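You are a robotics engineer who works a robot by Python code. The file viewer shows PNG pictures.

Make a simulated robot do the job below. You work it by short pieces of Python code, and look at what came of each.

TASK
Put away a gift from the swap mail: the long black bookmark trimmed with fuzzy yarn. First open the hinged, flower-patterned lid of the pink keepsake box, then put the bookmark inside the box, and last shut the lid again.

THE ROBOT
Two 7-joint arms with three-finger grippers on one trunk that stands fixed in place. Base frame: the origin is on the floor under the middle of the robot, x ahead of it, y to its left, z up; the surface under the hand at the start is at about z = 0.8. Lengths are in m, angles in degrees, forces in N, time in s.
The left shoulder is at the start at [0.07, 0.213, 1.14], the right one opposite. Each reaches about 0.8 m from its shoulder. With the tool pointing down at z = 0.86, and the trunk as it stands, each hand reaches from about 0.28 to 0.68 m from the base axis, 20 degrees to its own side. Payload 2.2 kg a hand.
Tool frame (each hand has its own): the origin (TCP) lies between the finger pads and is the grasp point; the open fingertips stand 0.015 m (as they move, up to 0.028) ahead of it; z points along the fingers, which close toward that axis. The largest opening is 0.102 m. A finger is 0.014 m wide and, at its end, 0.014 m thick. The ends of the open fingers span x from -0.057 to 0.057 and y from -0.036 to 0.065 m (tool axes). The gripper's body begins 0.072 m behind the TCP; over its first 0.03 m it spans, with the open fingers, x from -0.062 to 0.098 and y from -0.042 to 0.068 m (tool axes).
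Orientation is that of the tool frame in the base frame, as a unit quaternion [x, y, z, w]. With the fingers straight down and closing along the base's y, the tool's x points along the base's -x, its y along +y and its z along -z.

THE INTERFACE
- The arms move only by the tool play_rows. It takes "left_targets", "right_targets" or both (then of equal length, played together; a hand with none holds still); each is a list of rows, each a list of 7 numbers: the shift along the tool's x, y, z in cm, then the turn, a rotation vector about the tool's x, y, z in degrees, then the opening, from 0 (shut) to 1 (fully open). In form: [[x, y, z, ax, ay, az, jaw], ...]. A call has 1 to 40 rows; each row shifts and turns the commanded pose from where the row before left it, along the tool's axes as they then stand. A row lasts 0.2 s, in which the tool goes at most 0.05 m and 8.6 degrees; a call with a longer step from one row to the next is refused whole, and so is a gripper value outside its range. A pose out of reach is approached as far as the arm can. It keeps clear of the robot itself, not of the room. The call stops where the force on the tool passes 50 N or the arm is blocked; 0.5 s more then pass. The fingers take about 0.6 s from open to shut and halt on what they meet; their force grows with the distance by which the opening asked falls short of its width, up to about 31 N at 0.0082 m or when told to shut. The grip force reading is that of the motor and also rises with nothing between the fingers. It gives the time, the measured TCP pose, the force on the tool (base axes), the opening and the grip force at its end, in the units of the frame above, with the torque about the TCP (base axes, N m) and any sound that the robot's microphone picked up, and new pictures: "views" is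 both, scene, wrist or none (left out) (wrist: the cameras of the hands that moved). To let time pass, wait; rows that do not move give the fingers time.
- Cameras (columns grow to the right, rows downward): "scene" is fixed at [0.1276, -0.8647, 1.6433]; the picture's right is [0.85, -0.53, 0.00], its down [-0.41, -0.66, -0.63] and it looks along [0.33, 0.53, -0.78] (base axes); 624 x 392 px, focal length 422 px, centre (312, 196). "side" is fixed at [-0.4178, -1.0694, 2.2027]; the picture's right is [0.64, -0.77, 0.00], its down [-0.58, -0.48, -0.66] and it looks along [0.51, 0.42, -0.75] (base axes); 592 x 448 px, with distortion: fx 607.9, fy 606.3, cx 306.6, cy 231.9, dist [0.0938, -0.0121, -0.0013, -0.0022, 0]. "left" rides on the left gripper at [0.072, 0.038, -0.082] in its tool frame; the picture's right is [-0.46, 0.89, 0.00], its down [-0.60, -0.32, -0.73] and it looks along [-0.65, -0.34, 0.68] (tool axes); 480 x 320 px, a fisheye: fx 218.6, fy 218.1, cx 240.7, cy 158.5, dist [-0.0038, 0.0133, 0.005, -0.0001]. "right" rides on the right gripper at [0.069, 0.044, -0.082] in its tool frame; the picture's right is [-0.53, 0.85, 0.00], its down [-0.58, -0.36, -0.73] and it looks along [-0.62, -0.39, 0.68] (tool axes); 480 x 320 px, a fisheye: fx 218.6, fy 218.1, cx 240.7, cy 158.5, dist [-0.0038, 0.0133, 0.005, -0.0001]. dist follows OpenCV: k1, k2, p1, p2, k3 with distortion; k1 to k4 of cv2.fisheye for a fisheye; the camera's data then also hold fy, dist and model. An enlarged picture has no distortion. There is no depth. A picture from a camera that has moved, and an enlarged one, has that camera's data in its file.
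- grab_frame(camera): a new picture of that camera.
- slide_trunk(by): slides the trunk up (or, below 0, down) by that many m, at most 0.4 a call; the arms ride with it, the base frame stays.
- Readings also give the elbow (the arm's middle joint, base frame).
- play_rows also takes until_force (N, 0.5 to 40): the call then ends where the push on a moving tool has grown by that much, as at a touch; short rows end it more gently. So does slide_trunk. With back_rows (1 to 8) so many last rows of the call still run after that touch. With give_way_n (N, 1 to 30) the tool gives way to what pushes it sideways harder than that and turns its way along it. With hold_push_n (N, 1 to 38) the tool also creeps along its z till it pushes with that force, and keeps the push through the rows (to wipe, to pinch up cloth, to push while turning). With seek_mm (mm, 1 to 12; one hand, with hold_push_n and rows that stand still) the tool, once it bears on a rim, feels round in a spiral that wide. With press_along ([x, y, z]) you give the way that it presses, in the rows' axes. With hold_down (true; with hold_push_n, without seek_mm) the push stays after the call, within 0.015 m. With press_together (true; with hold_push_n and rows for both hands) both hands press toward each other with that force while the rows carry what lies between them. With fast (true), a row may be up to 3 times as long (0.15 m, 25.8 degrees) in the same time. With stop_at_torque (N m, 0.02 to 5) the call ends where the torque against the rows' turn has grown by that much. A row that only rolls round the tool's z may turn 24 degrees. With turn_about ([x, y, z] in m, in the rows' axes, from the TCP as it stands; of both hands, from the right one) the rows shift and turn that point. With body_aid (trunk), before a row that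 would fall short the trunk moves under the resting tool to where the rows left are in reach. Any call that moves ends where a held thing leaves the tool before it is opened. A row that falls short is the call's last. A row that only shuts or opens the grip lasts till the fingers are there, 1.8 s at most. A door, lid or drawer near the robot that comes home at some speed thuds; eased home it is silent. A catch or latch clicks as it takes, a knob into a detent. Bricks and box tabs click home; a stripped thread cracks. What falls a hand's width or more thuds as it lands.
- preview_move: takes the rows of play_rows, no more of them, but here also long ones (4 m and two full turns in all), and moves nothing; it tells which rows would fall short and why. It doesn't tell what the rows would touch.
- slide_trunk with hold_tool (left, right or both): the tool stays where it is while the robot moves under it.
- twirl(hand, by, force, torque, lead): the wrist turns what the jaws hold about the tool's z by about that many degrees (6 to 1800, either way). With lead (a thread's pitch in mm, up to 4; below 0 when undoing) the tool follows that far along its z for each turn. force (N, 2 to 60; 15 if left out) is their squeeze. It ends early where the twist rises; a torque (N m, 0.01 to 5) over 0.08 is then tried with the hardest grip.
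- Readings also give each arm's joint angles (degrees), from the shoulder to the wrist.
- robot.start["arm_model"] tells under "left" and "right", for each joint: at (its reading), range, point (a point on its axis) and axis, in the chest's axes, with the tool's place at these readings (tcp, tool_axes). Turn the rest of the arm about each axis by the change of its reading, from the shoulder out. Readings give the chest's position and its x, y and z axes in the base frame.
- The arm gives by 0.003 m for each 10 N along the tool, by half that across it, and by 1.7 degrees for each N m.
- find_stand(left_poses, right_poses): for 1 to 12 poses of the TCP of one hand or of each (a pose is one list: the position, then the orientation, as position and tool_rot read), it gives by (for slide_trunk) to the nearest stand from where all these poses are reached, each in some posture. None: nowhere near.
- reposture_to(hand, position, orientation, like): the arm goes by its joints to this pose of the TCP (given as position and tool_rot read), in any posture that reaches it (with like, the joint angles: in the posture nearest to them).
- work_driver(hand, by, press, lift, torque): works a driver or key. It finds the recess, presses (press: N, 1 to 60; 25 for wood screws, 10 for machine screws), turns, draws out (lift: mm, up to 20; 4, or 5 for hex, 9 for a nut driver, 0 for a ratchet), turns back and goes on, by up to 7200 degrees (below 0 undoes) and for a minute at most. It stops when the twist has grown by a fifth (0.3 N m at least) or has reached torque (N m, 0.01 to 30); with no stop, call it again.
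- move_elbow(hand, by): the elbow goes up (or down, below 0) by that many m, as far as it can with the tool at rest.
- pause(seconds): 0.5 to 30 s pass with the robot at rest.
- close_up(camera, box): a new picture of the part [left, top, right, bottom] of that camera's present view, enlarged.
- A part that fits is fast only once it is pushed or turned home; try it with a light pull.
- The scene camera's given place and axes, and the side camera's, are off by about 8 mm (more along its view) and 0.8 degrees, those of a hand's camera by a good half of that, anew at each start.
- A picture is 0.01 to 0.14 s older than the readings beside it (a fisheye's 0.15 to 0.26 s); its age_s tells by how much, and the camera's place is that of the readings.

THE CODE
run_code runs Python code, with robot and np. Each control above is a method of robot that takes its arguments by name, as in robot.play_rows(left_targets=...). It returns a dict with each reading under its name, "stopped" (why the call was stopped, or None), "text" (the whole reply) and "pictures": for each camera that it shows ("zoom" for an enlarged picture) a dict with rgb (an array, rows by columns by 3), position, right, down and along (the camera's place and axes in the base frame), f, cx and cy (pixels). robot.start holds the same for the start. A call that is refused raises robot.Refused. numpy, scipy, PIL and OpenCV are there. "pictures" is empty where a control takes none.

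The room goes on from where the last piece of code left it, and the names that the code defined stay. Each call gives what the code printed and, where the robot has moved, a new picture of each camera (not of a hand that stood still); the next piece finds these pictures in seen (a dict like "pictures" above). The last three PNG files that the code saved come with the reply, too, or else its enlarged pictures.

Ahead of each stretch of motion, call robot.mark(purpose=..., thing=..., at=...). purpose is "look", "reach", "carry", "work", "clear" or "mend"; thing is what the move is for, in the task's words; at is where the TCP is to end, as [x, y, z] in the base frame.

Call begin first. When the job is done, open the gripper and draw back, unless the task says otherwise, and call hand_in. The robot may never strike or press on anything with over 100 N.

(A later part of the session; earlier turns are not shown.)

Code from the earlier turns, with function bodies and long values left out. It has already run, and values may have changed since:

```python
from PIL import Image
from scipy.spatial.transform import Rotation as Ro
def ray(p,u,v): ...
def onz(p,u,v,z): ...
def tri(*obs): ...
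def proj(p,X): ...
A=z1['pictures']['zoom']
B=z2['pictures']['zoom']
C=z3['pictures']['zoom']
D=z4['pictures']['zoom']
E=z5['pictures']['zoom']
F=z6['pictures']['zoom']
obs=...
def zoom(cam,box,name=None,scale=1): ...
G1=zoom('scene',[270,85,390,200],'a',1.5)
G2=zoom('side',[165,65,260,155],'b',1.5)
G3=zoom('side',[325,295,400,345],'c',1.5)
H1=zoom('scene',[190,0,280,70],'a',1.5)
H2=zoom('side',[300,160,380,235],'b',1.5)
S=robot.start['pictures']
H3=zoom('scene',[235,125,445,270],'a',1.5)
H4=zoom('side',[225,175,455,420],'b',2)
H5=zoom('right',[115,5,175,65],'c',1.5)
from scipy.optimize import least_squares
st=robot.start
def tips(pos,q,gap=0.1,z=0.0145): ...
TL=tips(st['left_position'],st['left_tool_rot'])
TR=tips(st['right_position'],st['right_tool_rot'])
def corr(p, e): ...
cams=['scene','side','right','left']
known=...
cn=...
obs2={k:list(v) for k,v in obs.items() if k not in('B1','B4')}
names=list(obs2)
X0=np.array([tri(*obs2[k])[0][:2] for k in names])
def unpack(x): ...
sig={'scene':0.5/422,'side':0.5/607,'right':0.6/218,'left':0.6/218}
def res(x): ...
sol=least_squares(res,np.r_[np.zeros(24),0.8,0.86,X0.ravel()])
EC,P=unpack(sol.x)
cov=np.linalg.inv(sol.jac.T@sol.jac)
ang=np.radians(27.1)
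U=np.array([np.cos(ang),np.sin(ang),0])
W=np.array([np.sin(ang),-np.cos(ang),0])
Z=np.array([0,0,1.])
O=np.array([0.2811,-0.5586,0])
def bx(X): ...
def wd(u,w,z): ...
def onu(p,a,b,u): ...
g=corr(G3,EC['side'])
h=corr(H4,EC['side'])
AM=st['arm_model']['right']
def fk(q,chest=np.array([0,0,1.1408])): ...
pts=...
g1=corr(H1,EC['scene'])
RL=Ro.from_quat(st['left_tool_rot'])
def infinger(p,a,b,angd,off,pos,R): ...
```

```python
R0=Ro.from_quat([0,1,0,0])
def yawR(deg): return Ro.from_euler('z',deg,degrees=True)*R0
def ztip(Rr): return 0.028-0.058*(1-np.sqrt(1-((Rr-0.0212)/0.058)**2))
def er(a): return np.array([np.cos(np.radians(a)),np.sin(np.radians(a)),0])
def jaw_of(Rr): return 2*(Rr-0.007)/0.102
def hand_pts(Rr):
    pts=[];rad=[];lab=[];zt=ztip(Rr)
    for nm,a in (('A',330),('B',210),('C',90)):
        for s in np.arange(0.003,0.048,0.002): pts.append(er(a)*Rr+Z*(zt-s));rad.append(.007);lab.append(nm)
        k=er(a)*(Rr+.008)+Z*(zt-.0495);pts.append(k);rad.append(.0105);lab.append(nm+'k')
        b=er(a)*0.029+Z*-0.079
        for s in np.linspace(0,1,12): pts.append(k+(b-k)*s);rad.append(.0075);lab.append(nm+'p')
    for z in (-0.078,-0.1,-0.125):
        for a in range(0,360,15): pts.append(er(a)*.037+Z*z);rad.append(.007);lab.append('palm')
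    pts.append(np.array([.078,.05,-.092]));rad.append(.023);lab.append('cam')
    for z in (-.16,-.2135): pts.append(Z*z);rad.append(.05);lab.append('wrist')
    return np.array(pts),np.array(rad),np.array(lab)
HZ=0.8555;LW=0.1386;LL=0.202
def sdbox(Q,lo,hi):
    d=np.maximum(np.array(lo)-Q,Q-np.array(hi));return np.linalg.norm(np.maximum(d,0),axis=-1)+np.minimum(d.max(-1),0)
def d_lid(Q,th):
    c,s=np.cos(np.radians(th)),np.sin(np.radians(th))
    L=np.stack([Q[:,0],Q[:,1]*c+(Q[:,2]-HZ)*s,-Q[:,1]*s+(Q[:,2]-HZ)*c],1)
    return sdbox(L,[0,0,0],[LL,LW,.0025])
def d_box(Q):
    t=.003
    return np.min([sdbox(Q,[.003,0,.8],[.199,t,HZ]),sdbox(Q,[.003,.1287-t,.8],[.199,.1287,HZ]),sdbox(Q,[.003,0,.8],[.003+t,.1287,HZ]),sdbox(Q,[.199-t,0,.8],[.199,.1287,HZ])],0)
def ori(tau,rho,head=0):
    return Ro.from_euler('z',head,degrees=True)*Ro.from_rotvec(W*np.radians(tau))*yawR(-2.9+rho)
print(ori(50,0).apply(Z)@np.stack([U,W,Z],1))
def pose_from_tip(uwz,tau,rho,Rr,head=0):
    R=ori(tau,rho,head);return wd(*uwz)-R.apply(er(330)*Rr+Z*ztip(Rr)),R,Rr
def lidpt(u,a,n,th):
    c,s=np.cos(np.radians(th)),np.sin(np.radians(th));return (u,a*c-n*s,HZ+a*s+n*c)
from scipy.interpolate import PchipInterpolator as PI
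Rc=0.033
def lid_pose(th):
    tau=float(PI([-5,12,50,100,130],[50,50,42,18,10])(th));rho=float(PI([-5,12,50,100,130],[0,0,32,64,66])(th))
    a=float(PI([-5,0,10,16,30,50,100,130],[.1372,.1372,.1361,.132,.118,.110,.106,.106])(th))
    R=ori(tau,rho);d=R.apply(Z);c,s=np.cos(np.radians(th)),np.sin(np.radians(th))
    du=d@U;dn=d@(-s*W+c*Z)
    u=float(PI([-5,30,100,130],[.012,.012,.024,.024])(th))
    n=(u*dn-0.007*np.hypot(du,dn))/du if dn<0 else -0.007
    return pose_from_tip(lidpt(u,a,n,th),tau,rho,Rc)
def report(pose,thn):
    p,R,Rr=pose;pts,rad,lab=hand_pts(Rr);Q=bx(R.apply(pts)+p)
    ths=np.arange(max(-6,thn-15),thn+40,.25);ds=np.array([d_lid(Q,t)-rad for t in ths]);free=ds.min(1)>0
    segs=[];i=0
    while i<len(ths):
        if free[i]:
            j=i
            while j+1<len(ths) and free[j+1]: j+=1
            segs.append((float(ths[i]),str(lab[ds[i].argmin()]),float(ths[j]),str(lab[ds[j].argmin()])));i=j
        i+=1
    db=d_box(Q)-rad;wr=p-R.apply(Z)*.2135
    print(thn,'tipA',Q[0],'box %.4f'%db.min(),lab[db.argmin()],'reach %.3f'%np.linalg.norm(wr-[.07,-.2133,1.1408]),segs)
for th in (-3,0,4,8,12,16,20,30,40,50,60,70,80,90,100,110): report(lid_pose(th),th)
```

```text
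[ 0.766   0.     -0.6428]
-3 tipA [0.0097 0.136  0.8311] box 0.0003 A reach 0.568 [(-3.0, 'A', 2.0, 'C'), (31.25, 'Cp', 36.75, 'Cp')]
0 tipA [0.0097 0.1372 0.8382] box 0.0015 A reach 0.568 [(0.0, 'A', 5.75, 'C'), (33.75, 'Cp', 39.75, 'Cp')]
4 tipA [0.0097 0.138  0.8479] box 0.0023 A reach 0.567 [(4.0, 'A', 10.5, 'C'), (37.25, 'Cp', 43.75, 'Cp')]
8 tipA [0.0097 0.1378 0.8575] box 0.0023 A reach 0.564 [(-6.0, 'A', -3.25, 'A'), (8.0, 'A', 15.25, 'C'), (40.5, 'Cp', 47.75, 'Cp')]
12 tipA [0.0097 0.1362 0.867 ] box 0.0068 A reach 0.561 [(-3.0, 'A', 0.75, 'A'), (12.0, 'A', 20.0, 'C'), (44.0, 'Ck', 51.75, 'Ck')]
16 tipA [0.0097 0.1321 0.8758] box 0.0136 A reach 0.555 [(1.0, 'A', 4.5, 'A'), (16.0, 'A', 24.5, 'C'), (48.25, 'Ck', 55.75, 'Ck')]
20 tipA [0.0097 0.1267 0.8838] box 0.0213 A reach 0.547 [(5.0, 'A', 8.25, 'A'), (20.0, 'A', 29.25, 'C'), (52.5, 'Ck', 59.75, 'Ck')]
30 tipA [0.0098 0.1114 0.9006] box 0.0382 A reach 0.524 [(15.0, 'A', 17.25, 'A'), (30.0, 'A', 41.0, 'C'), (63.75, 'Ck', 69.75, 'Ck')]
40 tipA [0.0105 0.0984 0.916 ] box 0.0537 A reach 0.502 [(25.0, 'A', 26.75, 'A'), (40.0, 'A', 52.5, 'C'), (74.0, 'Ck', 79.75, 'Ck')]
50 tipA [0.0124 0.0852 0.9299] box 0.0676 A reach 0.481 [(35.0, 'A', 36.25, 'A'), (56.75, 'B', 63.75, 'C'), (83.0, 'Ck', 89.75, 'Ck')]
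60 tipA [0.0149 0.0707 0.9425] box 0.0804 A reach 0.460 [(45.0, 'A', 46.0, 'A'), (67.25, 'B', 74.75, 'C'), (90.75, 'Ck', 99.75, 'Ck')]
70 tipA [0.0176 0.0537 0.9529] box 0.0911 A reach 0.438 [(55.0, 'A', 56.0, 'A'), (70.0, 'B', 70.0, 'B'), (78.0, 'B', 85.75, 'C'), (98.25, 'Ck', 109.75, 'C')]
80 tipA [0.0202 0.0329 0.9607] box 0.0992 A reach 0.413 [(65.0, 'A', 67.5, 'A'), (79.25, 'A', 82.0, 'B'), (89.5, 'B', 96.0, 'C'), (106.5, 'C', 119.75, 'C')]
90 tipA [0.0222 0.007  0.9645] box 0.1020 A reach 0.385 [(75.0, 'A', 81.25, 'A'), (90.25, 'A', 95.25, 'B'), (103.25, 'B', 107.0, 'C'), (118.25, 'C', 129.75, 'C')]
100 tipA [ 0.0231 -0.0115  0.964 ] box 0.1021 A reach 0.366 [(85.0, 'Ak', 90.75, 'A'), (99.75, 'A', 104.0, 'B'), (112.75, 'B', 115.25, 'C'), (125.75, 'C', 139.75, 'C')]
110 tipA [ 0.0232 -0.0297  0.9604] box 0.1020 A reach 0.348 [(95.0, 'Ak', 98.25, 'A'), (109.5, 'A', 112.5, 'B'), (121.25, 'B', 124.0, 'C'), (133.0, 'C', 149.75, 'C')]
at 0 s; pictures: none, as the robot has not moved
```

```python
def lid_pose(th,dw=0.,du0=0.):
    tau=float(PI([-5,12,50,100,130],[50,50,42,18,10])(th));rho=float(PI([-5,4,12,30,50,70,90,110,130],[0,0,7,30,52,67,76,80,82])(th))
    a=float(PI([-5,0,10,16,30,50,100,130],[.1374,.1372,.1358,.131,.118,.110,.108,.108])(th))
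    Rr=float(PI([-5,30,80,130],[.033,.033,.026,.026])(th)) if 0 else 0.032
    R=ori(tau,rho);d=R.apply(Z);c,s=np.cos(np.radians(max(th,0))),np.sin(np.radians(max(th,0)))
    du=d@U;dn=d@(-s*W+c*Z)
    u=float(PI([-5,25,90,130],[.012,.012,.034,.036])(th))
    n=(u*dn-0.007*np.hypot(du,dn))/du if dn<0 else -0.007
    da=-(d@(c*W+s*Z))
    if dn<0 and da>0.05: n=max(n,((LW-a)*dn-0.007*np.hypot(da,dn))/da)
    t=np.array(lidpt(u,a,n,max(th,0)))+[du0,dw,np.radians(min(th,0))*a]
    return pose_from_tip(t,tau,rho,Rr)
for th in (-3,0,4,8,12,16,20,30,40,50,60,70,80,85,90,100,110):
    report(lid_pose(th),th)
    p,R,Rr=lid_pose(th);print('      ',[bx(p+R.apply(er(a)*Rr+Z*ztip(Rr))) for a in (210,90)])
last=st
def cur(): return np.array(last['right_position']),Ro.from_quat(last['right_tool_rot'])
def to_rows(poses,start=None):
    p,R=start or cur();rows=[]
    for p2,R2,Rr in poses:
        rows.append([*(R.inv().apply(p2-p)*100),*(R.inv()*R2).as_rotvec(degrees=True),float(np.clip(jaw_of(Rr),0,1))]);p,R=p2,R2
    return [[float(x) for x in r] for r in rows]
def bez(Ps,t):
    Ps=[np.array(p,float) for p in Ps]
    while len(Ps)>1: Ps=[a+(b-a)*t for a,b in zip(Ps,Ps[1:])]
    return Ps[0]
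def ss(t): t=np.clip(t,0,1);return t*t*(3-2*t)
def slerp(Ra,Rb,t): return Ra*Ro.from_rotvec((Ra.inv()*Rb).as_rotvec()*t)
def rowmax(rows):
    r=np.array(rows);return len(r),np.linalg.norm(r[:,:3],axis=1).max(),np.linalg.norm(r[:,3:6],axis=1).max()
p0,Rs=cur()
pp,Rp,Rr=lid_pose(-2.5,du0=-0.026)
N=14
path=[(bez([p0,p0+[-.02,-.12,-.05],pp-U*.03+Z*.09,pp],ss(i/N)),slerp(Rs,Rp,ss(i/N)),0.057+(Rr-0.057)*ss(i/8)) for i in range(1,N+1)]
def clear(pose,th):
    p,R,Rr=pose;pts,rad,lab=hand_pts(Rr);Q=bx(R.apply(pts)+p)
    a=d_lid(Q,th)-rad;b=d_box(Q)-rad;c=Q[:,2]-.8-rad
    return 'lid %.4f %s box %.4f %s table %.4f %s'%(a.min(),lab[a.argmin()],b.min(),lab[b.argmin()],c.min(),lab[c.argmin()])
for q in path: print(q[0],clear(q,0))
rows=to_rows(path);print(rowmax(rows))
print(robot.preview_move(right_targets=to_rows(path+[lid_pose(t) for t in (-2.5,5,12,20,30,40,50,60,70,80,90,100)]+[(np.array([.305,-.39,.95]),yawR(61),.044),(np.array([.305,-.39,.825]),yawR(61),.044),(wd(-.08,0,.95),yawR(75),.044),(wd(.09,.065,.92),yawR(87),.044),(wd(.09,.065,.83),yawR(87),.044)]))['text'])
```

```text
-3 tipA [0.0097 0.1374 0.831 ] box 0.0017 A reach 0.570 [(-3.0, 'A', 1.25, 'C'), (29.75, 'Cp', 36.75, 'Cp')]
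       [array([0.0429, 0.1651, 0.8659]), array([0.0429, 0.1096, 0.8659])]
0 tipA [0.0097 0.1372 0.8382] box 0.0015 A reach 0.568 [(0.0, 'A', 5.0, 'C'), (33.0, 'Cp', 39.75, 'Cp')]
       [array([0.0429, 0.1649, 0.8731]), array([0.0429, 0.1095, 0.8731])]
4 tipA [0.0097 0.1379 0.8478] box 0.0022 A reach 0.567 [(4.0, 'A', 10.0, 'C'), (36.5, 'Cp', 43.75, 'Cp')]
       [array([0.0429, 0.1656, 0.8827]), array([0.0429, 0.1102, 0.8827])]
8 tipA [0.0097 0.1376 0.8575] box 0.0021 A reach 0.563 [(-6.0, 'A', -3.25, 'A'), (8.0, 'A', 14.5, 'C'), (40.0, 'Cp', 47.75, 'Cp')]
       [array([0.0436, 0.1632, 0.8932]), array([0.0421, 0.1078, 0.8914])]
12 tipA [0.0097 0.1357 0.8669] box 0.0064 A reach 0.557 [(-3.0, 'A', 0.75, 'A'), (12.0, 'A', 19.0, 'C'), (44.25, 'Ck', 51.75, 'Ck')]
       [array([0.0448, 0.1574, 0.9041]), array([0.0405, 0.1023, 0.8989])]
16 tipA [0.0097 0.1311 0.8755] box 0.0132 A reach 0.549 [(1.0, 'A', 4.5, 'A'), (16.0, 'A', 23.5, 'C'), (49.0, 'Ck', 55.75, 'Ck')]
       [array([0.0459, 0.1486, 0.9138]), array([0.0387, 0.0943, 0.9053])]
20 tipA [0.0097 0.1259 0.8834] box 0.0209 A reach 0.540 [(5.0, 'A', 8.25, 'A'), (20.0, 'A', 28.25, 'C'), (54.0, 'Ck', 59.75, 'Ck')]
       [array([0.0471, 0.1386, 0.9225]), array([0.0367, 0.0855, 0.9104])]
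30 tipA [0.0101 0.1115 0.9003] box 0.0380 A reach 0.516 [(15.0, 'A', 17.25, 'A'), (30.0, 'A', 33.75, 'B'), (64.75, 'Ck', 69.75, 'Ck')]
       [array([0.0497, 0.1115, 0.9393]), array([0.031 , 0.0635, 0.9188])]
40 tipA [0.0126 0.0993 0.9147] box 0.0525 A reach 0.495 [(25.0, 'A', 26.0, 'A'), (40.0, 'A', 43.75, 'B'), (72.25, 'Ck', 79.75, 'Ck')]
       [array([0.0532, 0.0881, 0.9509]), array([0.0271, 0.0467, 0.9248])]
50 tipA [0.0168 0.0876 0.9279] box 0.0661 A reach 0.476 [(50.0, 'A', 53.5, 'B'), (76.25, 'C', 89.75, 'Ck')]
       [array([0.057 , 0.0668, 0.96  ]), array([0.0245, 0.0327, 0.9308])]
60 tipA [0.0217 0.0748 0.9409] box 0.0796 C reach 0.458 [(60.0, 'A', 63.25, 'B'), (84.5, 'Ck', 99.75, 'Ck')]
       [array([0.0611, 0.0468, 0.9681]), array([0.0233, 0.0193, 0.9383])]
70 tipA [0.0266 0.0544 0.9539] box 0.0877 C reach 0.433 [(55.0, 'A', 56.0, 'A'), (70.0, 'A', 75.75, 'B'), (84.25, 'B', 84.5, 'C'), (96.0, 'Ck', 109.75, 'C')]
       [array([0.0653, 0.021 , 0.9755]), array([ 0.0226, -0.0006,  0.9477])]
80 tipA [0.0306 0.0311 0.9627] box 0.0973 C reach 0.408 [(65.0, 'A', 68.75, 'A'), (80.0, 'A', 88.25, 'B'), (106.75, 'C', 119.75, 'C')]
       [array([ 0.0684, -0.0062,  0.9789]), array([ 0.0216, -0.0231,  0.9546])]
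85 tipA [0.032  0.0191 0.9651] box 0.1025 C reach 0.395 [(70.0, 'A', 75.0, 'A'), (85.0, 'A', 94.0, 'B'), (112.25, 'C', 124.75, 'C')]
       [array([ 0.0693, -0.0197,  0.979 ]), array([ 0.0208, -0.0346,  0.9567])]
90 tipA [0.0329 0.007  0.9664] box 0.1039 A reach 0.383 [(75.0, 'A', 81.25, 'A'), (90.0, 'A', 99.5, 'B'), (117.5, 'C', 129.75, 'C')]
       [array([ 0.0697, -0.0329,  0.9781]), array([ 0.0199, -0.0463,  0.9578])]
100 tipA [ 0.0338 -0.0119  0.9659] box 0.1041 A reach 0.364 [(85.0, 'Ak', 90.75, 'A'), (99.75, 'A', 108.25, 'B'), (125.0, 'C', 139.75, 'C')]
       [array([ 0.0698, -0.0533,  0.9745]), array([ 0.0182, -0.0645,  0.9577])]
110 tipA [ 0.0346 -0.0304  0.9623] box 0.1040 A reach 0.346 [(95.0, 'Ak', 98.5, 'A'), (109.5, 'A', 117.25, 'B'), (132.25, 'C', 149.75, 'C')]
       [array([ 0.0698, -0.0728,  0.9685]), array([ 0.0171, -0.0824,  0.9545])]
[ 0.3948 -0.4499  1.1203] lid 0.2422 B box 0.2447 B table 0.2991 A
[ 0.3919 -0.4647  1.1136] lid 0.2326 A box 0.2351 A table 0.2887 A
[ 0.3867 -0.4875  1.1024] lid 0.2150 A box 0.2175 A table 0.2726 A
[ 0.3789 -0.5166  1.0863] lid 0.1938 A box 0.1964 A table 0.2518 A
[ 0.3688 -0.5496  1.0654] lid 0.1691 A box 0.1742 A table 0.2271 A
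[ 0.3573 -0.5837  1.0403] lid 0.1415 A box 0.1460 A table 0.1995 A
[ 0.3459 -0.6161  1.0123] lid 0.1118 A box 0.1144 A table 0.1698 A
[ 0.336  -0.6438  0.983 ] lid 0.0813 A box 0.0840 A table 0.1391 A
[ 0.329  -0.6651  0.9541] lid 0.0537 A box 0.0570 A table 0.1090 A
[ 0.3256 -0.679   0.9275] lid 0.0320 A box 0.0358 A table 0.0815 A
[ 0.3255 -0.6861  0.9048] lid 0.0189 A box 0.0230 A table 0.0583 A
[ 0.3275 -0.6882  0.8873] lid 0.0162 A box 0.0190 A table 0.0405 A
[ 0.33   -0.6878  0.8761] lid 0.0076 C box 0.0116 C table 0.0292 A
[ 0.3311 -0.6873  0.8722] lid 0.0040 C box 0.0090 C table 0.0252 A
(14, np.float64(4.427677393213122), np.float64(5.328419495129194))
every row is in reach
at 0 s; pictures: scene, side
```

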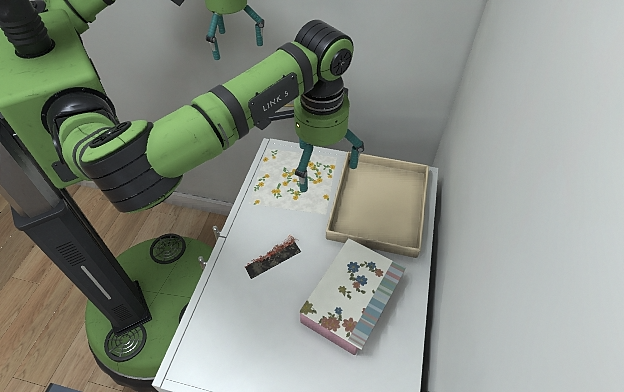

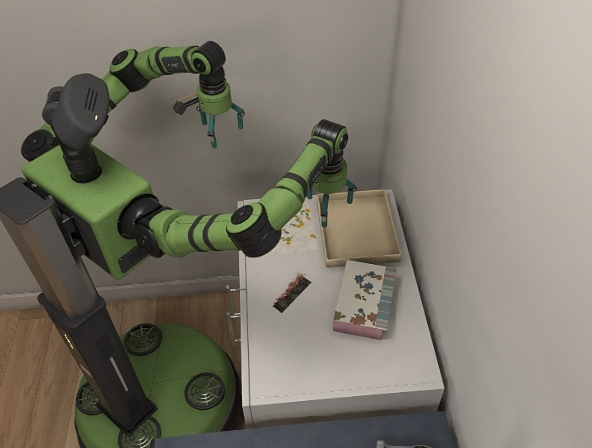

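```python
def lid_pose(th,dw=0.,du0=0.,dz=0.,Rr=0.035):
    tau=float(PI([-5,12,50,100,130],[50,50,42,18,10])(th));rho=float(PI([-5,4,12,30,50,70,90,110,130],[0,0,7,32,56,69,76,80,82])(th))
    a=float(PI([-5,0,10,16,30,50,100,130],[.1374,.1372,.1358,.131,.118,.110,.108,.108])(th))
    R=ori(tau,rho);d=R.apply(Z);c,s=np.cos(np.radians(max(th,0))),np.sin(np.radians(max(th,0)))
    du=d@U;dn=d@(-s*W+c*Z)
    u=float(PI([-5,25,90,130],[.012,.012,.034,.036])(th))
    n=(u*dn-0.007*np.hypot(du,dn))/du if dn<0 else -0.007
    da=-(d@(c*W+s*Z))
    if dn<0 and da>0.05: n=max(n,((LW-a)*dn-0.007*np.hypot(da,dn))/da)
    t=np.array(lidpt(u,a,n,max(th,0)))+[du0,dw,dz+np.radians(min(th,0))*a]
    return pose_from_tip(t,tau,rho,Rr)
def play(path,views='both',start=None,**kw):
    global last
    rows=to_rows(path,start);print(rowmax(rows))
    last=robot.play_rows(right_targets=rows,views=views,**kw)
    p,R=cur()
    print('stopped',last['stopped'],'| err',p-path[-1][0],'deg %.2f'%np.degrees((R.inv()*path[-1][1]).magnitude()))
    print('\n'.join(l for l in last['text'].split('\n') if not l.startswith('left')))
    return last
pp,Rp,Rr=lid_pose(-2.5,du0=-0.026,dz=0.010)
N=14
path=[(bez([p0,p0+[-.02,-.11,-.05],pp-U*.045+Z*.07,pp],ss(i/N)),slerp(Rs,Rp,ss(i/N)),0.057+(Rr-0.057)*ss(min(1,(i+1)/6))) for i in range(1,N+1)]
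for q in path[-5:]: print(q[0],clear(q,0))
robot.mark(purpose='reach',thing='lid of the pink keepsake box',at=[float(x) for x in lid_pose(-2.5)[0]])
r=play(path)
```

```text
[ 0.3224 -0.6797  0.9305] lid 0.0370 A box 0.0409 A table 0.0831 A
[ 0.3239 -0.6866  0.9107] lid 0.0243 A box 0.0284 A table 0.0626 A
[ 0.3277 -0.688   0.8961] lid 0.0171 A box 0.0212 A table 0.0476 A
[ 0.3316 -0.687   0.8871] lid 0.0142 A box 0.0163 A table 0.0384 A
[ 0.3333 -0.6862  0.884 ] lid 0.0140 A box 0.0141 A table 0.0352 A
(14, np.float64(4.52887186721149), np.float64(5.328419495129194))
stopped None | err [ 0.0006 -0.0011  0.0004] deg 0.17
time: 3.9
right_position: [0.3339, -0.6873, 0.8844]
right_tool_rot: [0.022, 0.906, 0.203, 0.372]
right_contact_force: [0.5, 0.8, 0.2]
right_ft_torque: [-0.02, -0.02, 0.01]
right_finger_gap: 0.054
right_finger_force: 0.1
right_joint angles: [4.4, 66.5, 43.5, 31.6, 87.6, -94.5, -62.3]
right_elbow: [0.0982, -0.4977, 1.0378]
right joints allow a turn about the tool's z of: [230.0, -110.0]
trunk travel left (down, up): [-0.678, 0.262]
chest position: [0.0012, -0.0002, 1.1385]
chest axes: [[1.0, 0.0, 0.0], [0.0, 1.0, 0.0], [0.0, 0.0, 1.0]]
at 4 s; pictures: scene, right, side
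```

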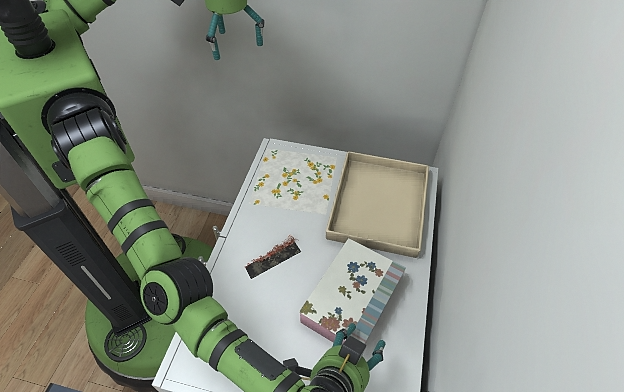

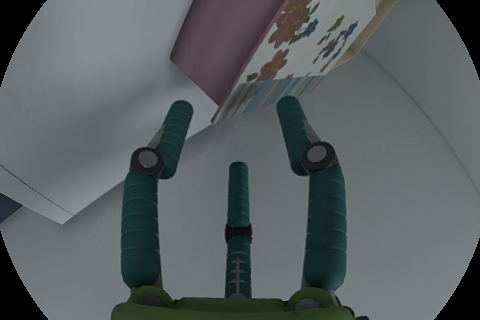

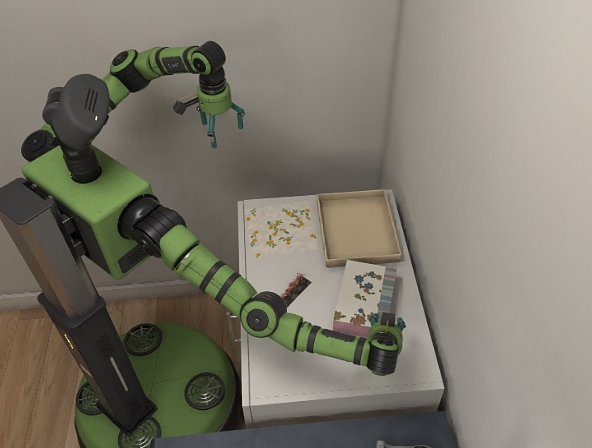

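```python
from PIL import ImageDraw
def overlay(p,cam,name,th=0,scale=2,extra=(),fing=True):
    q=corr(p,EC[cam]);im=Image.fromarray(p['rgb']);im=im.resize((int(im.width*scale),int(im.height*scale)),Image.LANCZOS);d=ImageDraw.Draw(im)
    def line(a,b,c):
        X=np.linspace(a,b,30);ok=(X-q['position'])@q['along']>0.01
        if ok.sum()>1: d.line([tuple(x) for x in proj(q,X[ok])*scale],fill=c,width=1)
    if th is not None:
        Lc=[wd(*lidpt(u,a,.0025,th)) for u,a in ((0,0),(LL,0),(LL,LW),(0,LW))]
        for i in range(4): line(Lc[i],Lc[(i+1)%4],'red')
    Bc=[(.003,0),(.199,0),(.199,.1287),(.003,.1287)]
    for i in range(4):
        line(wd(*Bc[i],.8),wd(*Bc[i],HZ),'yellow')
        for z in (.8,HZ): line(wd(*Bc[i],z),wd(*Bc[(i+1)%4],z),'yellow')
    if fing:
        pp_,R=cur();Rr=last['right_finger_gap']/2+.007
        for a in (90,210,330):
            c=[pp_+R.apply(er(a)*Rr+Z*ztip(Rr)+.007*er(b)) for b in range(0,361,30)]
            for x,y in zip(c,c[1:]): line(x,y,'cyan')
    for a,b in extra: line(a,b,'lime')
    im.save(name+'.png')
J1=zoom('right',[150,30,290,180]);overlay(J1,'right','a')
J2=zoom('scene',[290,280,400,385]);overlay(J2,'scene','b',scale=1.5)
```

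```text
at 4 s; pictures: a.png, b.png
```

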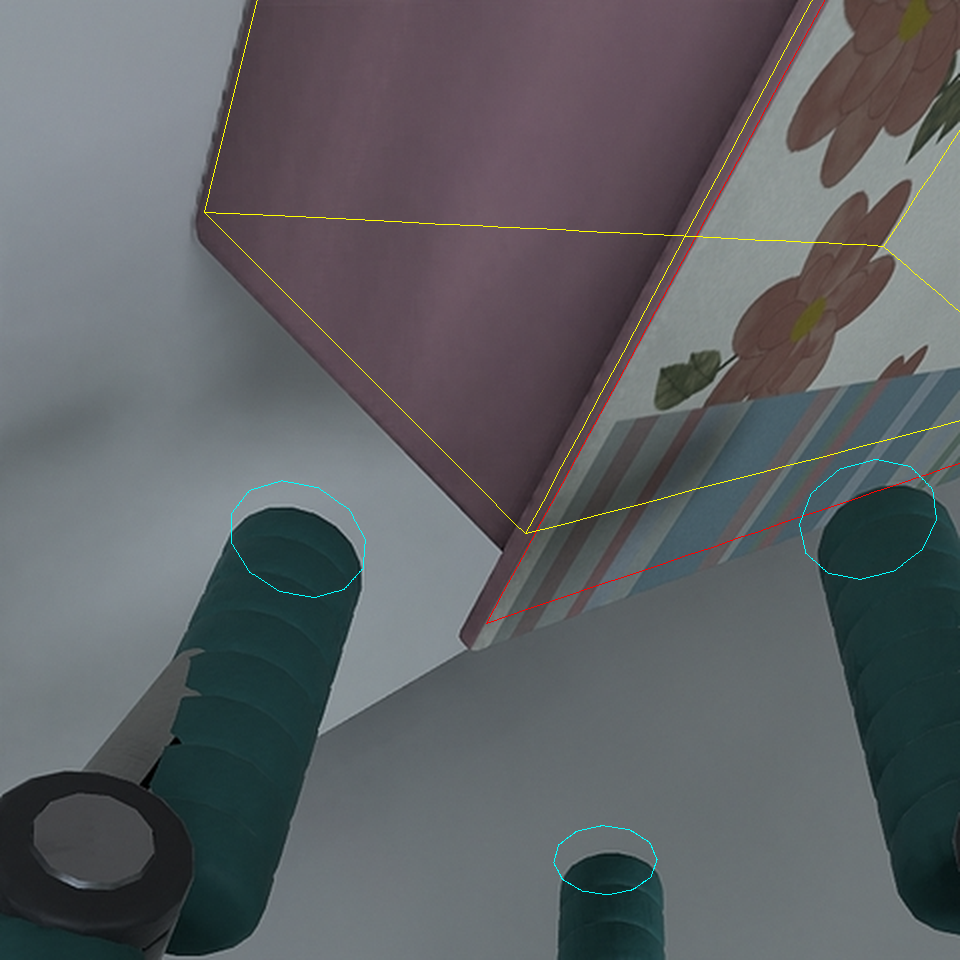

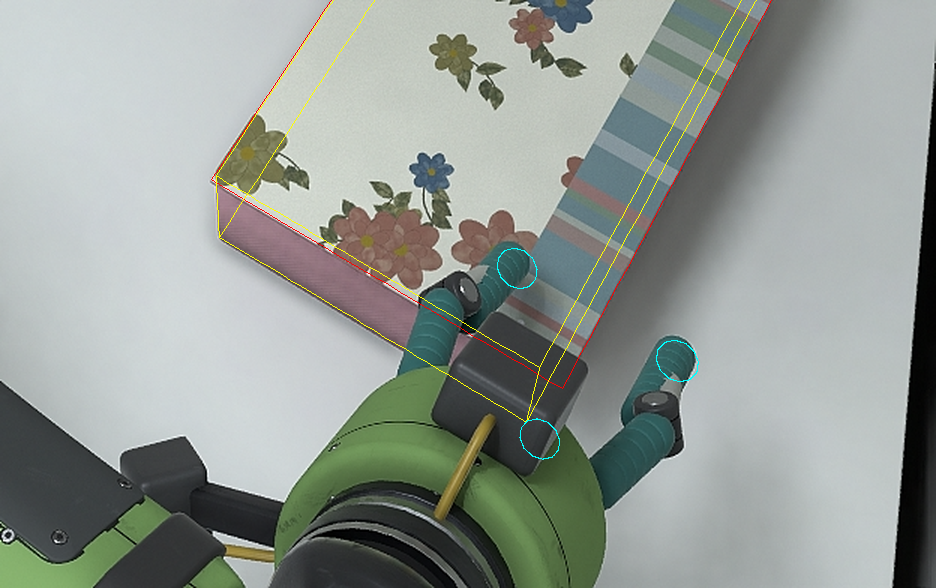

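```python
cn[id(J1)]='right'
pp_,R_=cur();T1={a:pp_+R_.apply(er(a)*0.034+Z*ztip(0.034)) for a in (90,210,330)}
known+= [('right',J1,T1[330],293/2,560/2),('right',J1,T1[90],886/2,540/2),('right',J1,T1[210],611/2,883/2),('scene',J2,T1[90],513/1.5,261/1.5),('scene',J2,T1[210],675/1.5,355/1.5)]
obs2['L3'].append((J1,471/2,652/2))
sol=least_squares(res,sol.x);EC,P=unpack(sol.x);print(sol.cost,np.abs(sol.fun).max())
for c in cams: print(c,EC[c][:3],np.degrees(EC[c][3:]))
for k in ('L1','L2','L3','L4'): print(k,bx(P[k]))
for k in ('M1','M2','M3'): print(k,P[k])
g=corr(J1,EC['right']);u3=bx(P['L3'])[0]
for nm,a,b,u in (('lid top',471,652,0),('lid bot',459,638,0),('box top',503,551,.003),('box bot',196,237,.003)): print(nm,onu(g,a/2,b/2,u+u3))
print('tipA',bx(T1[330]))
```

```text
28.448811148599493 2.1725940144767506
scene [-0.0024 -0.0064 -0.0076] [-0.2731 -0.2731 -0.4128]
side [-0.0031 -0.0009  0.0039] [-0.3765 -0.5015  0.1869]
right [ 0.0032 -0.0064  0.0008] [-0.3269  0.0251  0.0114]
left [ 0.0002  0.0002 -0.0008] [ 0.4318 -0.3259  0.2741]
L1 [0.2011 0.0013 0.8577]
L2 [0.2014 0.1401 0.8577]
L3 [-0.0014  0.1409  0.8577]
L4 [-0.0009  0.001   0.8577]
M1 [ 0.3704 -0.4133  0.801 ]
M2 [ 0.2391 -0.4164  0.801 ]
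M3 [ 0.2396 -0.3828  0.801 ]
lid top [-0.0014  0.1412  0.8578]
lid bot [-0.0014  0.1411  0.8557]
box top [0.0016 0.1308 0.8539]
box bot [0.0016 0.1306 0.8005]
tipA [-0.013   0.1386  0.8413]
at 4 s; pictures: none, as the robot has not moved
```

```python
O=O-0.001*U+0.0018*W
pi_,Ri,Rr=lid_pose(-2.5)
pc,Rc_=cur()
pa=[(bez([pc,pc+(pi_-pc)*0.4+W*((pi_-pc)@W)*0.6,pi_],t),slerp(Rc_,Ri,t),Rr) for t in (.2,.55,.85,1)]
r=play(pa,views='none')
if r['stopped'] is None and np.linalg.norm(r['right_contact_force'])<3:
    robot.mark(purpose='work',thing='open the lid of the pink keepsake box',at=[float(x) for x in lid_pose(96)[0]])
    r=play([lid_pose(t) for t in (-1,1.5,5,9,13,17,21,24,26)])
    J3=zoom('right',[110,0,330,220]);overlay(J3,'right','a',th=26)
    J4=zoom('scene',[280,220,430,385]);overlay(J4,'scene','b',th=26,scale=1.5)
```

```text
(4, np.float64(0.8985328801471408), np.float64(0.06081285883296912))
stopped None | err [-0.0015  0.0006 -0.0015] deg 0.16
time: 5.0
right_position: [0.3548, -0.6758, 0.8725]
right_tool_rot: [0.022, 0.906, 0.203, 0.371]
right_contact_force: [-0.2, -0.2, -0.3]
right_ft_torque: [-0.02, 0.01, -0.02]
right_finger_gap: 0.054
right_finger_force: 0.1
right_joint angles: [6.6, 63.7, 41.0, 35.1, 86.7, -92.2, -59.9]
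right_elbow: [0.1029, -0.4953, 1.0267]
right joints allow a turn about the tool's z of: [230.0, -110.0]
trunk travel left (down, up): [-0.678, 0.262]
chest position: [0.0013, -0.0002, 1.1385]
chest axes: [[1.0, 0.0, -0.0001], [0.0, 1.0, 0.0], [0.0001, 0.0, 1.0]]
(9, np.float64(1.1280873399901865), np.float64(5.82108949155925))
stopped None | err [ 0.0016 -0.0004  0.0004] deg 0.18
time: 7.4
right_position: [0.3404, -0.6453, 0.9333]
right_tool_rot: [-0.186, 0.893, 0.107, 0.396]
right_contact_force: [-0.5, -0.5, -0.4]
right_ft_torque: [0.01, 0.04, -0.01]
right_finger_gap: 0.054
right_finger_force: 0.7
right_joint angles: [-10.7, 58.6, 58.7, 63.6, 87.4, -97.0, -67.2]
right_elbow: [0.0604, -0.483, 1.0048]
right joints allow a turn about the tool's z of: [240.0, -100.0]
trunk travel left (down, up): [-0.678, 0.262]
chest position: [-0.0002, -0.0001, 1.1409]
chest axes: [[1.0, 0.0, 0.0], [0.0, 1.0, 0.0001], [0.0, -0.0001, 1.0]]
at 7 s; pictures: scene, right, side, a.png, b.png
```

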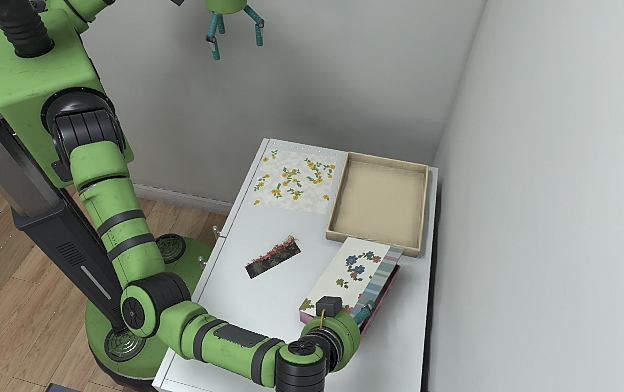

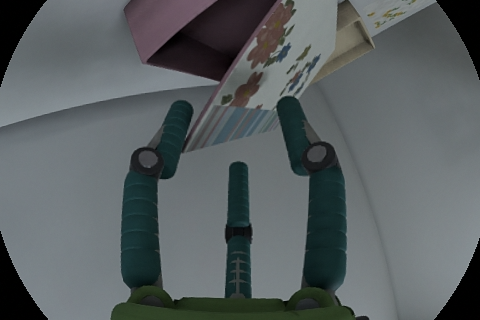

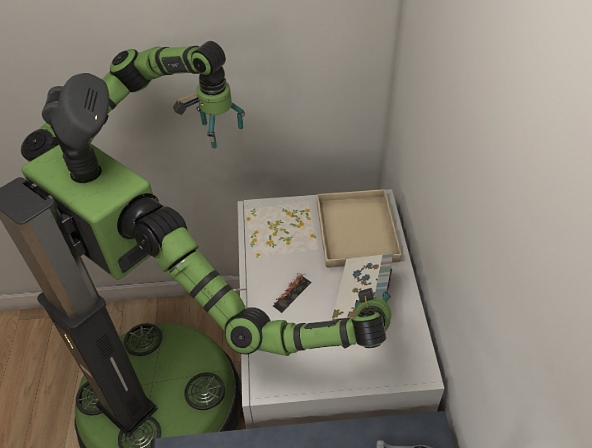

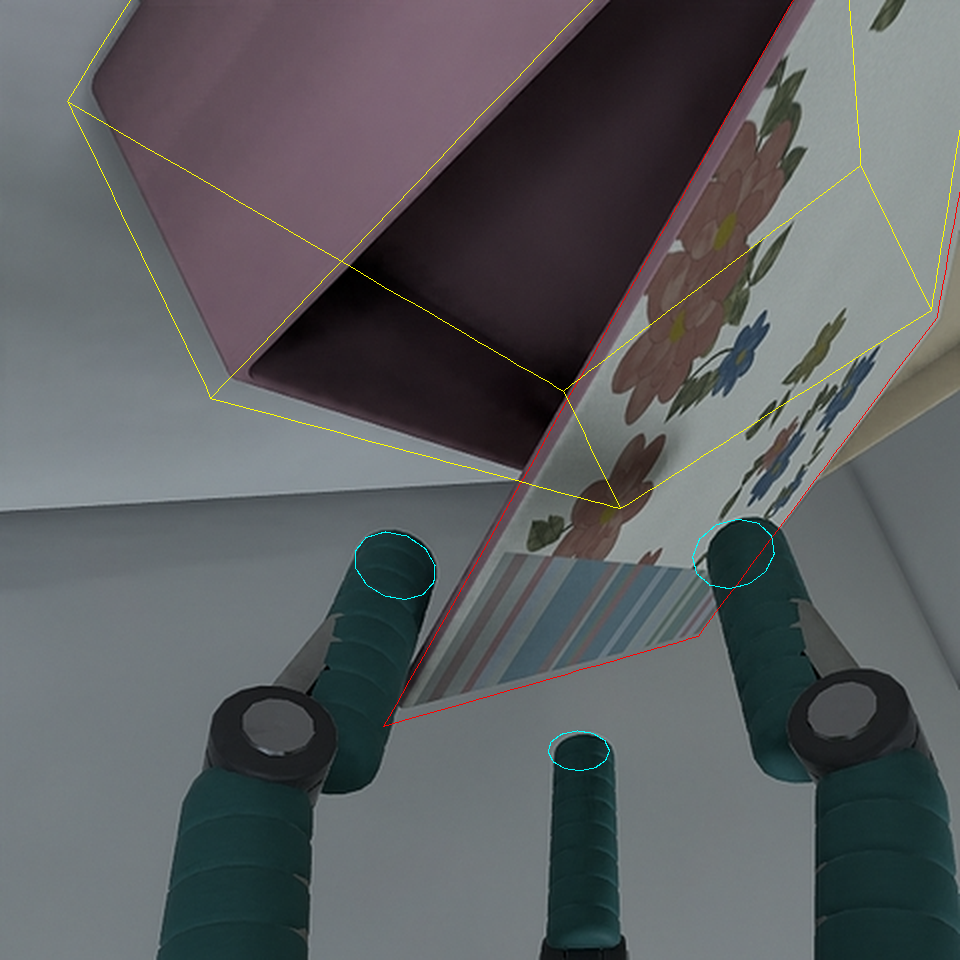

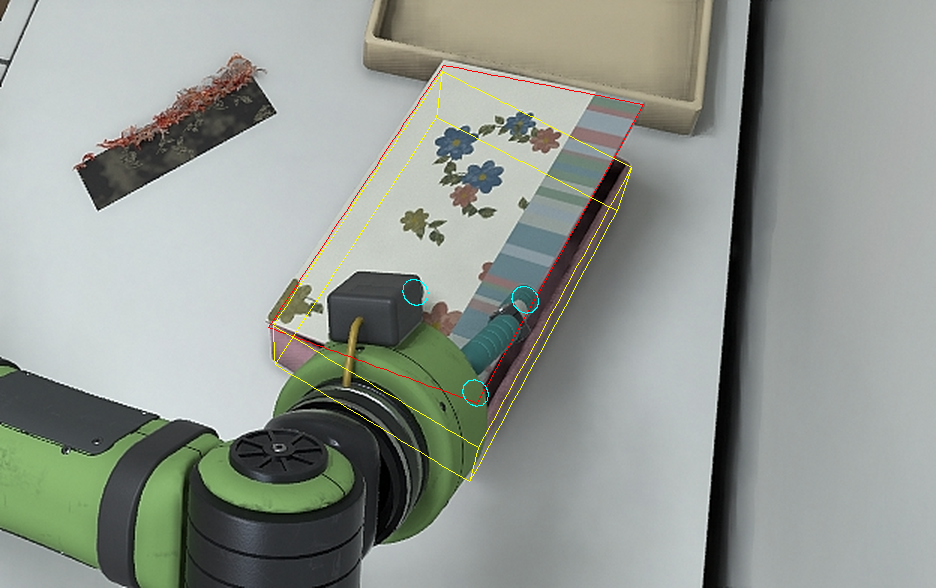

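```python
pa=[lid_pose(t,du0=0.001) for t in (28,32,37,42,47,52,58,64,70,76,82,87,91,94,96)]
print(robot.preview_move(right_targets=to_rows(pa))['text'])
r=play(pa)
J3=zoom('right',[110,0,370,260]);overlay(J3,'right','a',th=96)
J4=zoom('scene',[240,190,430,385]);overlay(J4,'scene','b',th=96,scale=1.5)
J5=zoom('side',[270,220,420,350]);overlay(J5,'side','c',th=96,scale=1.5)
```

```text
every row is in reach
(15, np.float64(1.5934988933544458), np.float64(6.75570190770353))
stopped None | err [0.0003 0.0006 0.0003] deg 0.34
time: 10.8
right_position: [0.2939, -0.5104, 0.9913]
right_tool_rot: [-0.595, 0.786, -0.029, 0.168]
right_contact_force: [0.8, -0.8, 0.0]
right_ft_torque: [0.02, 0.01, -0.03]
right_finger_gap: 0.054
right_finger_force: 0.1
right_joint angles: [-43.0, 62.1, 74.2, 112.5, 90.5, -105.2, -75.3]
right_elbow: [-0.0053, -0.4944, 1.0462]
right joints allow a turn about the tool's z of: [240.0, -90.0]
trunk travel left (down, up): [-0.678, 0.262]
chest position: [-0.0002, 0.0, 1.1381]
chest axes: [[1.0, 0.0, 0.0], [0.0, 1.0, -0.0001], [0.0, 0.0001, 1.0]]
at 11 s; pictures: scene, right, side, a.png, b.png, c.png
```

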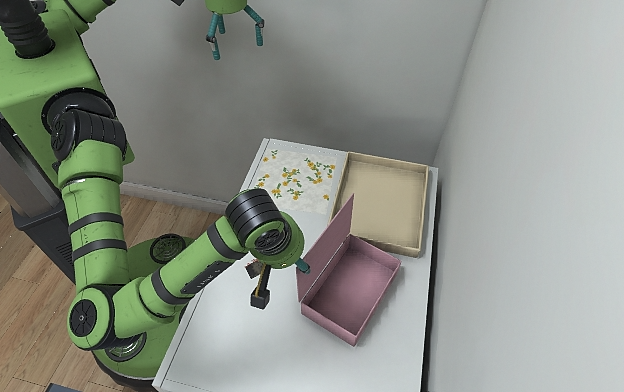

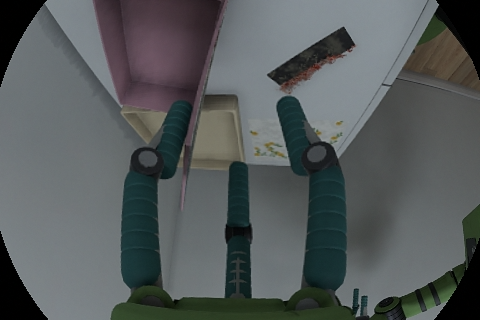

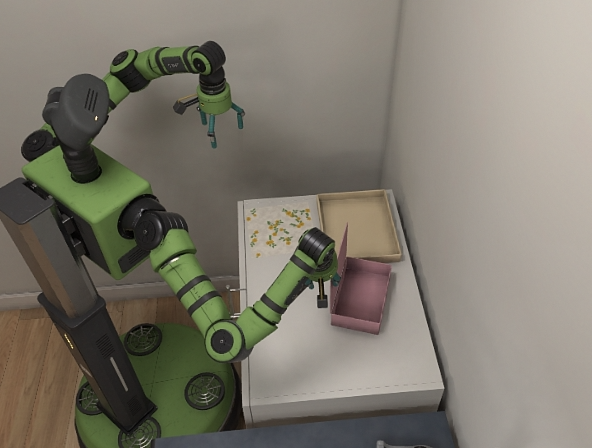

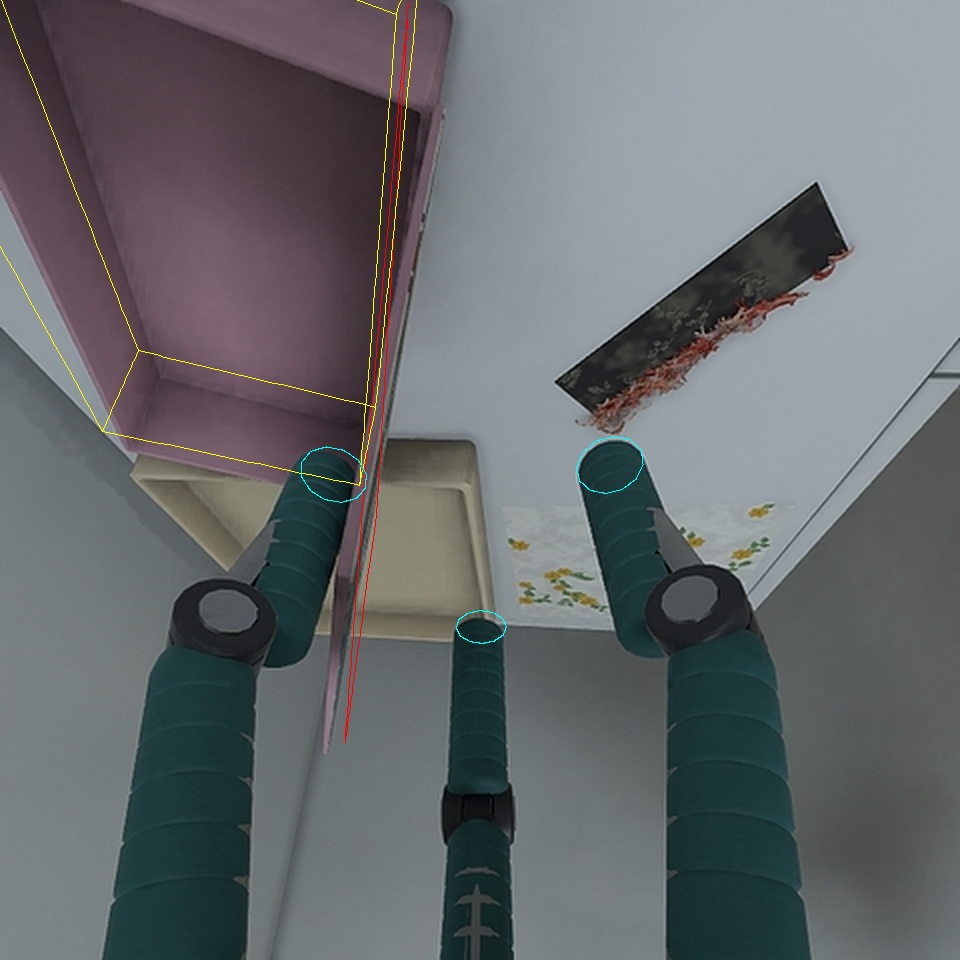

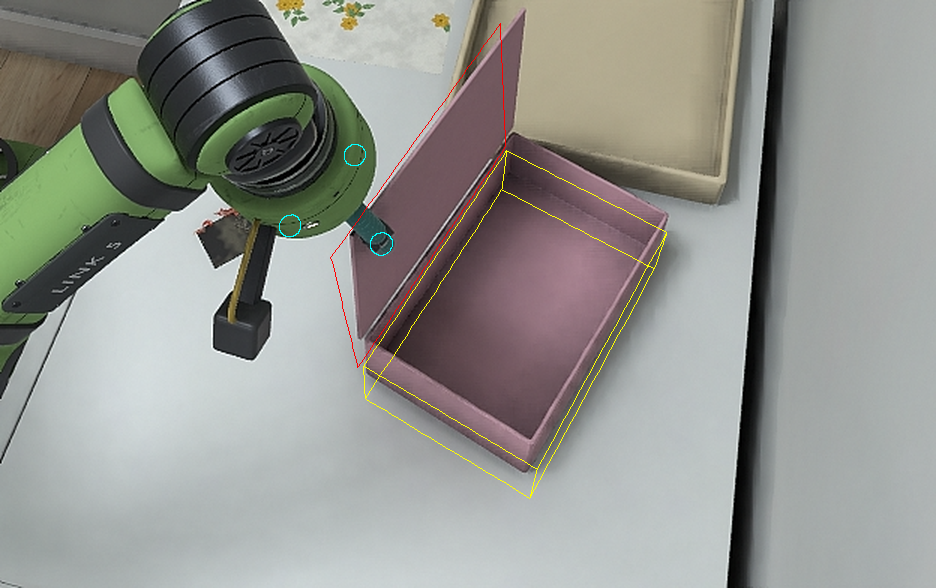

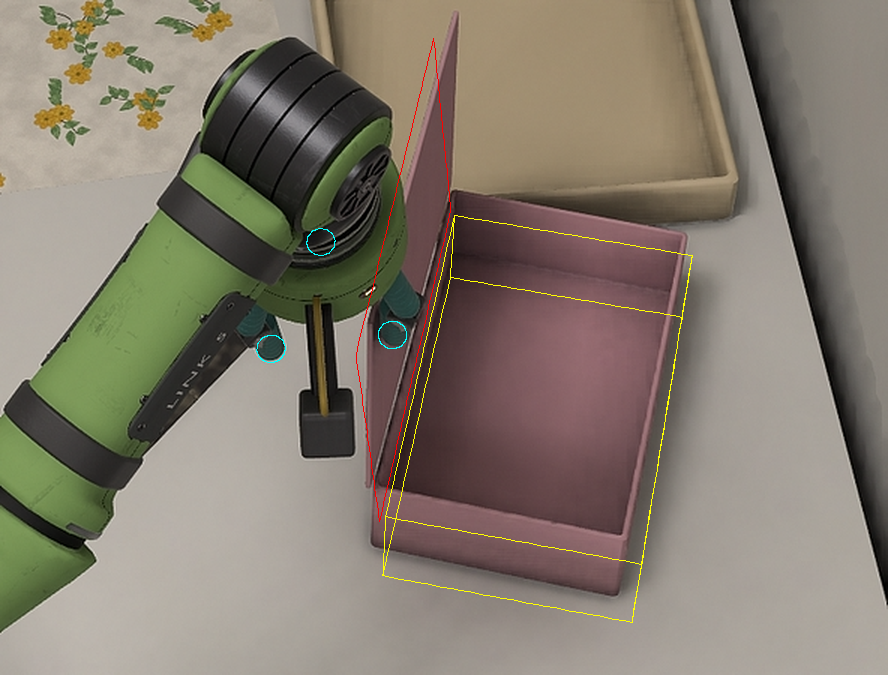

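```python
O0=O.copy();U0=U.copy();W0=W.copy();ang0=ang
def frame(x):
    a=ang0+np.radians(x[2]);return O0+x[0]*U0+x[1]*W0,np.array([np.cos(a),np.sin(a),0]),np.array([np.sin(a),-np.cos(a),0])
def lidpt2(u,a,n,th,hw,hz):
    c,s=np.cos(np.radians(th)),np.sin(np.radians(th));a-=hw;n-=hz
    return (u,hw+a*c-n*s,HZ+hz+a*s+n*c)
BP={'rnf':(.003,.129,HZ),'rff':(.199,.129,HZ),'rfh':(.199,0,HZ),'rnh':(.003,0,HZ),'bnf':(.003,.129,.8),'bnh':(.003,0,.8),'bfh':(.199,0,.8)}
LP={'tf':(LL,.139,.0012),'tn':(0,.139,.0012),'hn':(0,0,.0012),'hf':(LL,0,.0012)}
def fitbox(ob,th0,hinge=(0,0),hs=0.004):
    def f(x):
        o,u,w=frame(x);r=[(x[4]-hinge[0])/hs,(x[5]-hinge[1])/hs]
        for c,p,s,pts in ob:
            q=corr(p,EC[c])
            for k,(a,b) in pts.items():
                v=BP[k] if k in BP else lidpt2(*LP[k],x[3],x[4],x[5])
                r+=list((proj(q,o+v[0]*u+v[1]*w+v[2]*Z)[0]-[a/s,b/s])/p['f']/(sig[c]*(1.5 if c=='right' else 1)))
        return np.array(r)
    s=least_squares(f,[0,0,0,th0,*hinge]);print(s.x,s.cost,s.fun.round(1));return s.x
xb=fitbox([('scene',J4,1.5,{'rnf':(529,441),'rff':(669,214),'rfh':(512,131),'tf':(525,9),'tn':(352,233),'bnf':(525,472)}),
('side',J5,1.5,{'rnf':(629,537),'rff':(687,233),'rfh':(451,189),'tf':(456,12),'bnf':(619,597),'bnh':(371,547),'hn':(368,487)}),
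('right',J3,2,{'rff':(124,447),'tf':(326,752),'tn':(343,573),'hn':(440,110),'bnh':(454,6)})],90)
for k,(a,b) in {'M1':(555,381),'M2':(818,183),'M3':(850,250)}.items():
    print(k,tri((corr(J3,EC['right']),a/2,b/2),*[(corr(p,EC[cn[id(p)]]),u,v) for p,u,v in obs2[k]]))
K1=zoom('scene',[290,280,335,325],'a',1.5)
K2=zoom('right',[260,15,360,105],'b',2)
```

```text
[ 0.017  -0.0106 -1.4988 90.0448 -0.0012 -0.0001] 18.126619503156604 [-0.3 -0.   2.5  0.8 -0.6  0.3 -0.5  0.2 -0.2  0.4  0.2  2.2  0.6  0.2
 -1.7  0.1 -0.5  0.5 -0.3  0.3  0.5  0.4 -1.3 -0.4 -0.7 -0.9 -1.1  0.3
 -0.6  1.3 -0.5 -0.1  0.6  1.6  0.2 -1.8 -1.1  2.2]
M1 (array([ 0.3702, -0.413 ,  0.8005]), [0.0009582087167525562, 0.0004221803155607485, 0.0002388726555531802, 0.0005409575704318673, 0.00037470694684989817])
M2 (array([ 0.2387, -0.4162,  0.801 ]), [0.0009775708493104935, 0.000254484235338639, 0.00046893044023383994, 0.0006048211304867898])
M3 (array([ 0.2396, -0.3825,  0.8012]), [0.0011700863994657837, 0.000802155265180582, 0.0008465726550191914, 0.0003057737898843763])
at 11 s; pictures: a.png, b.png
```

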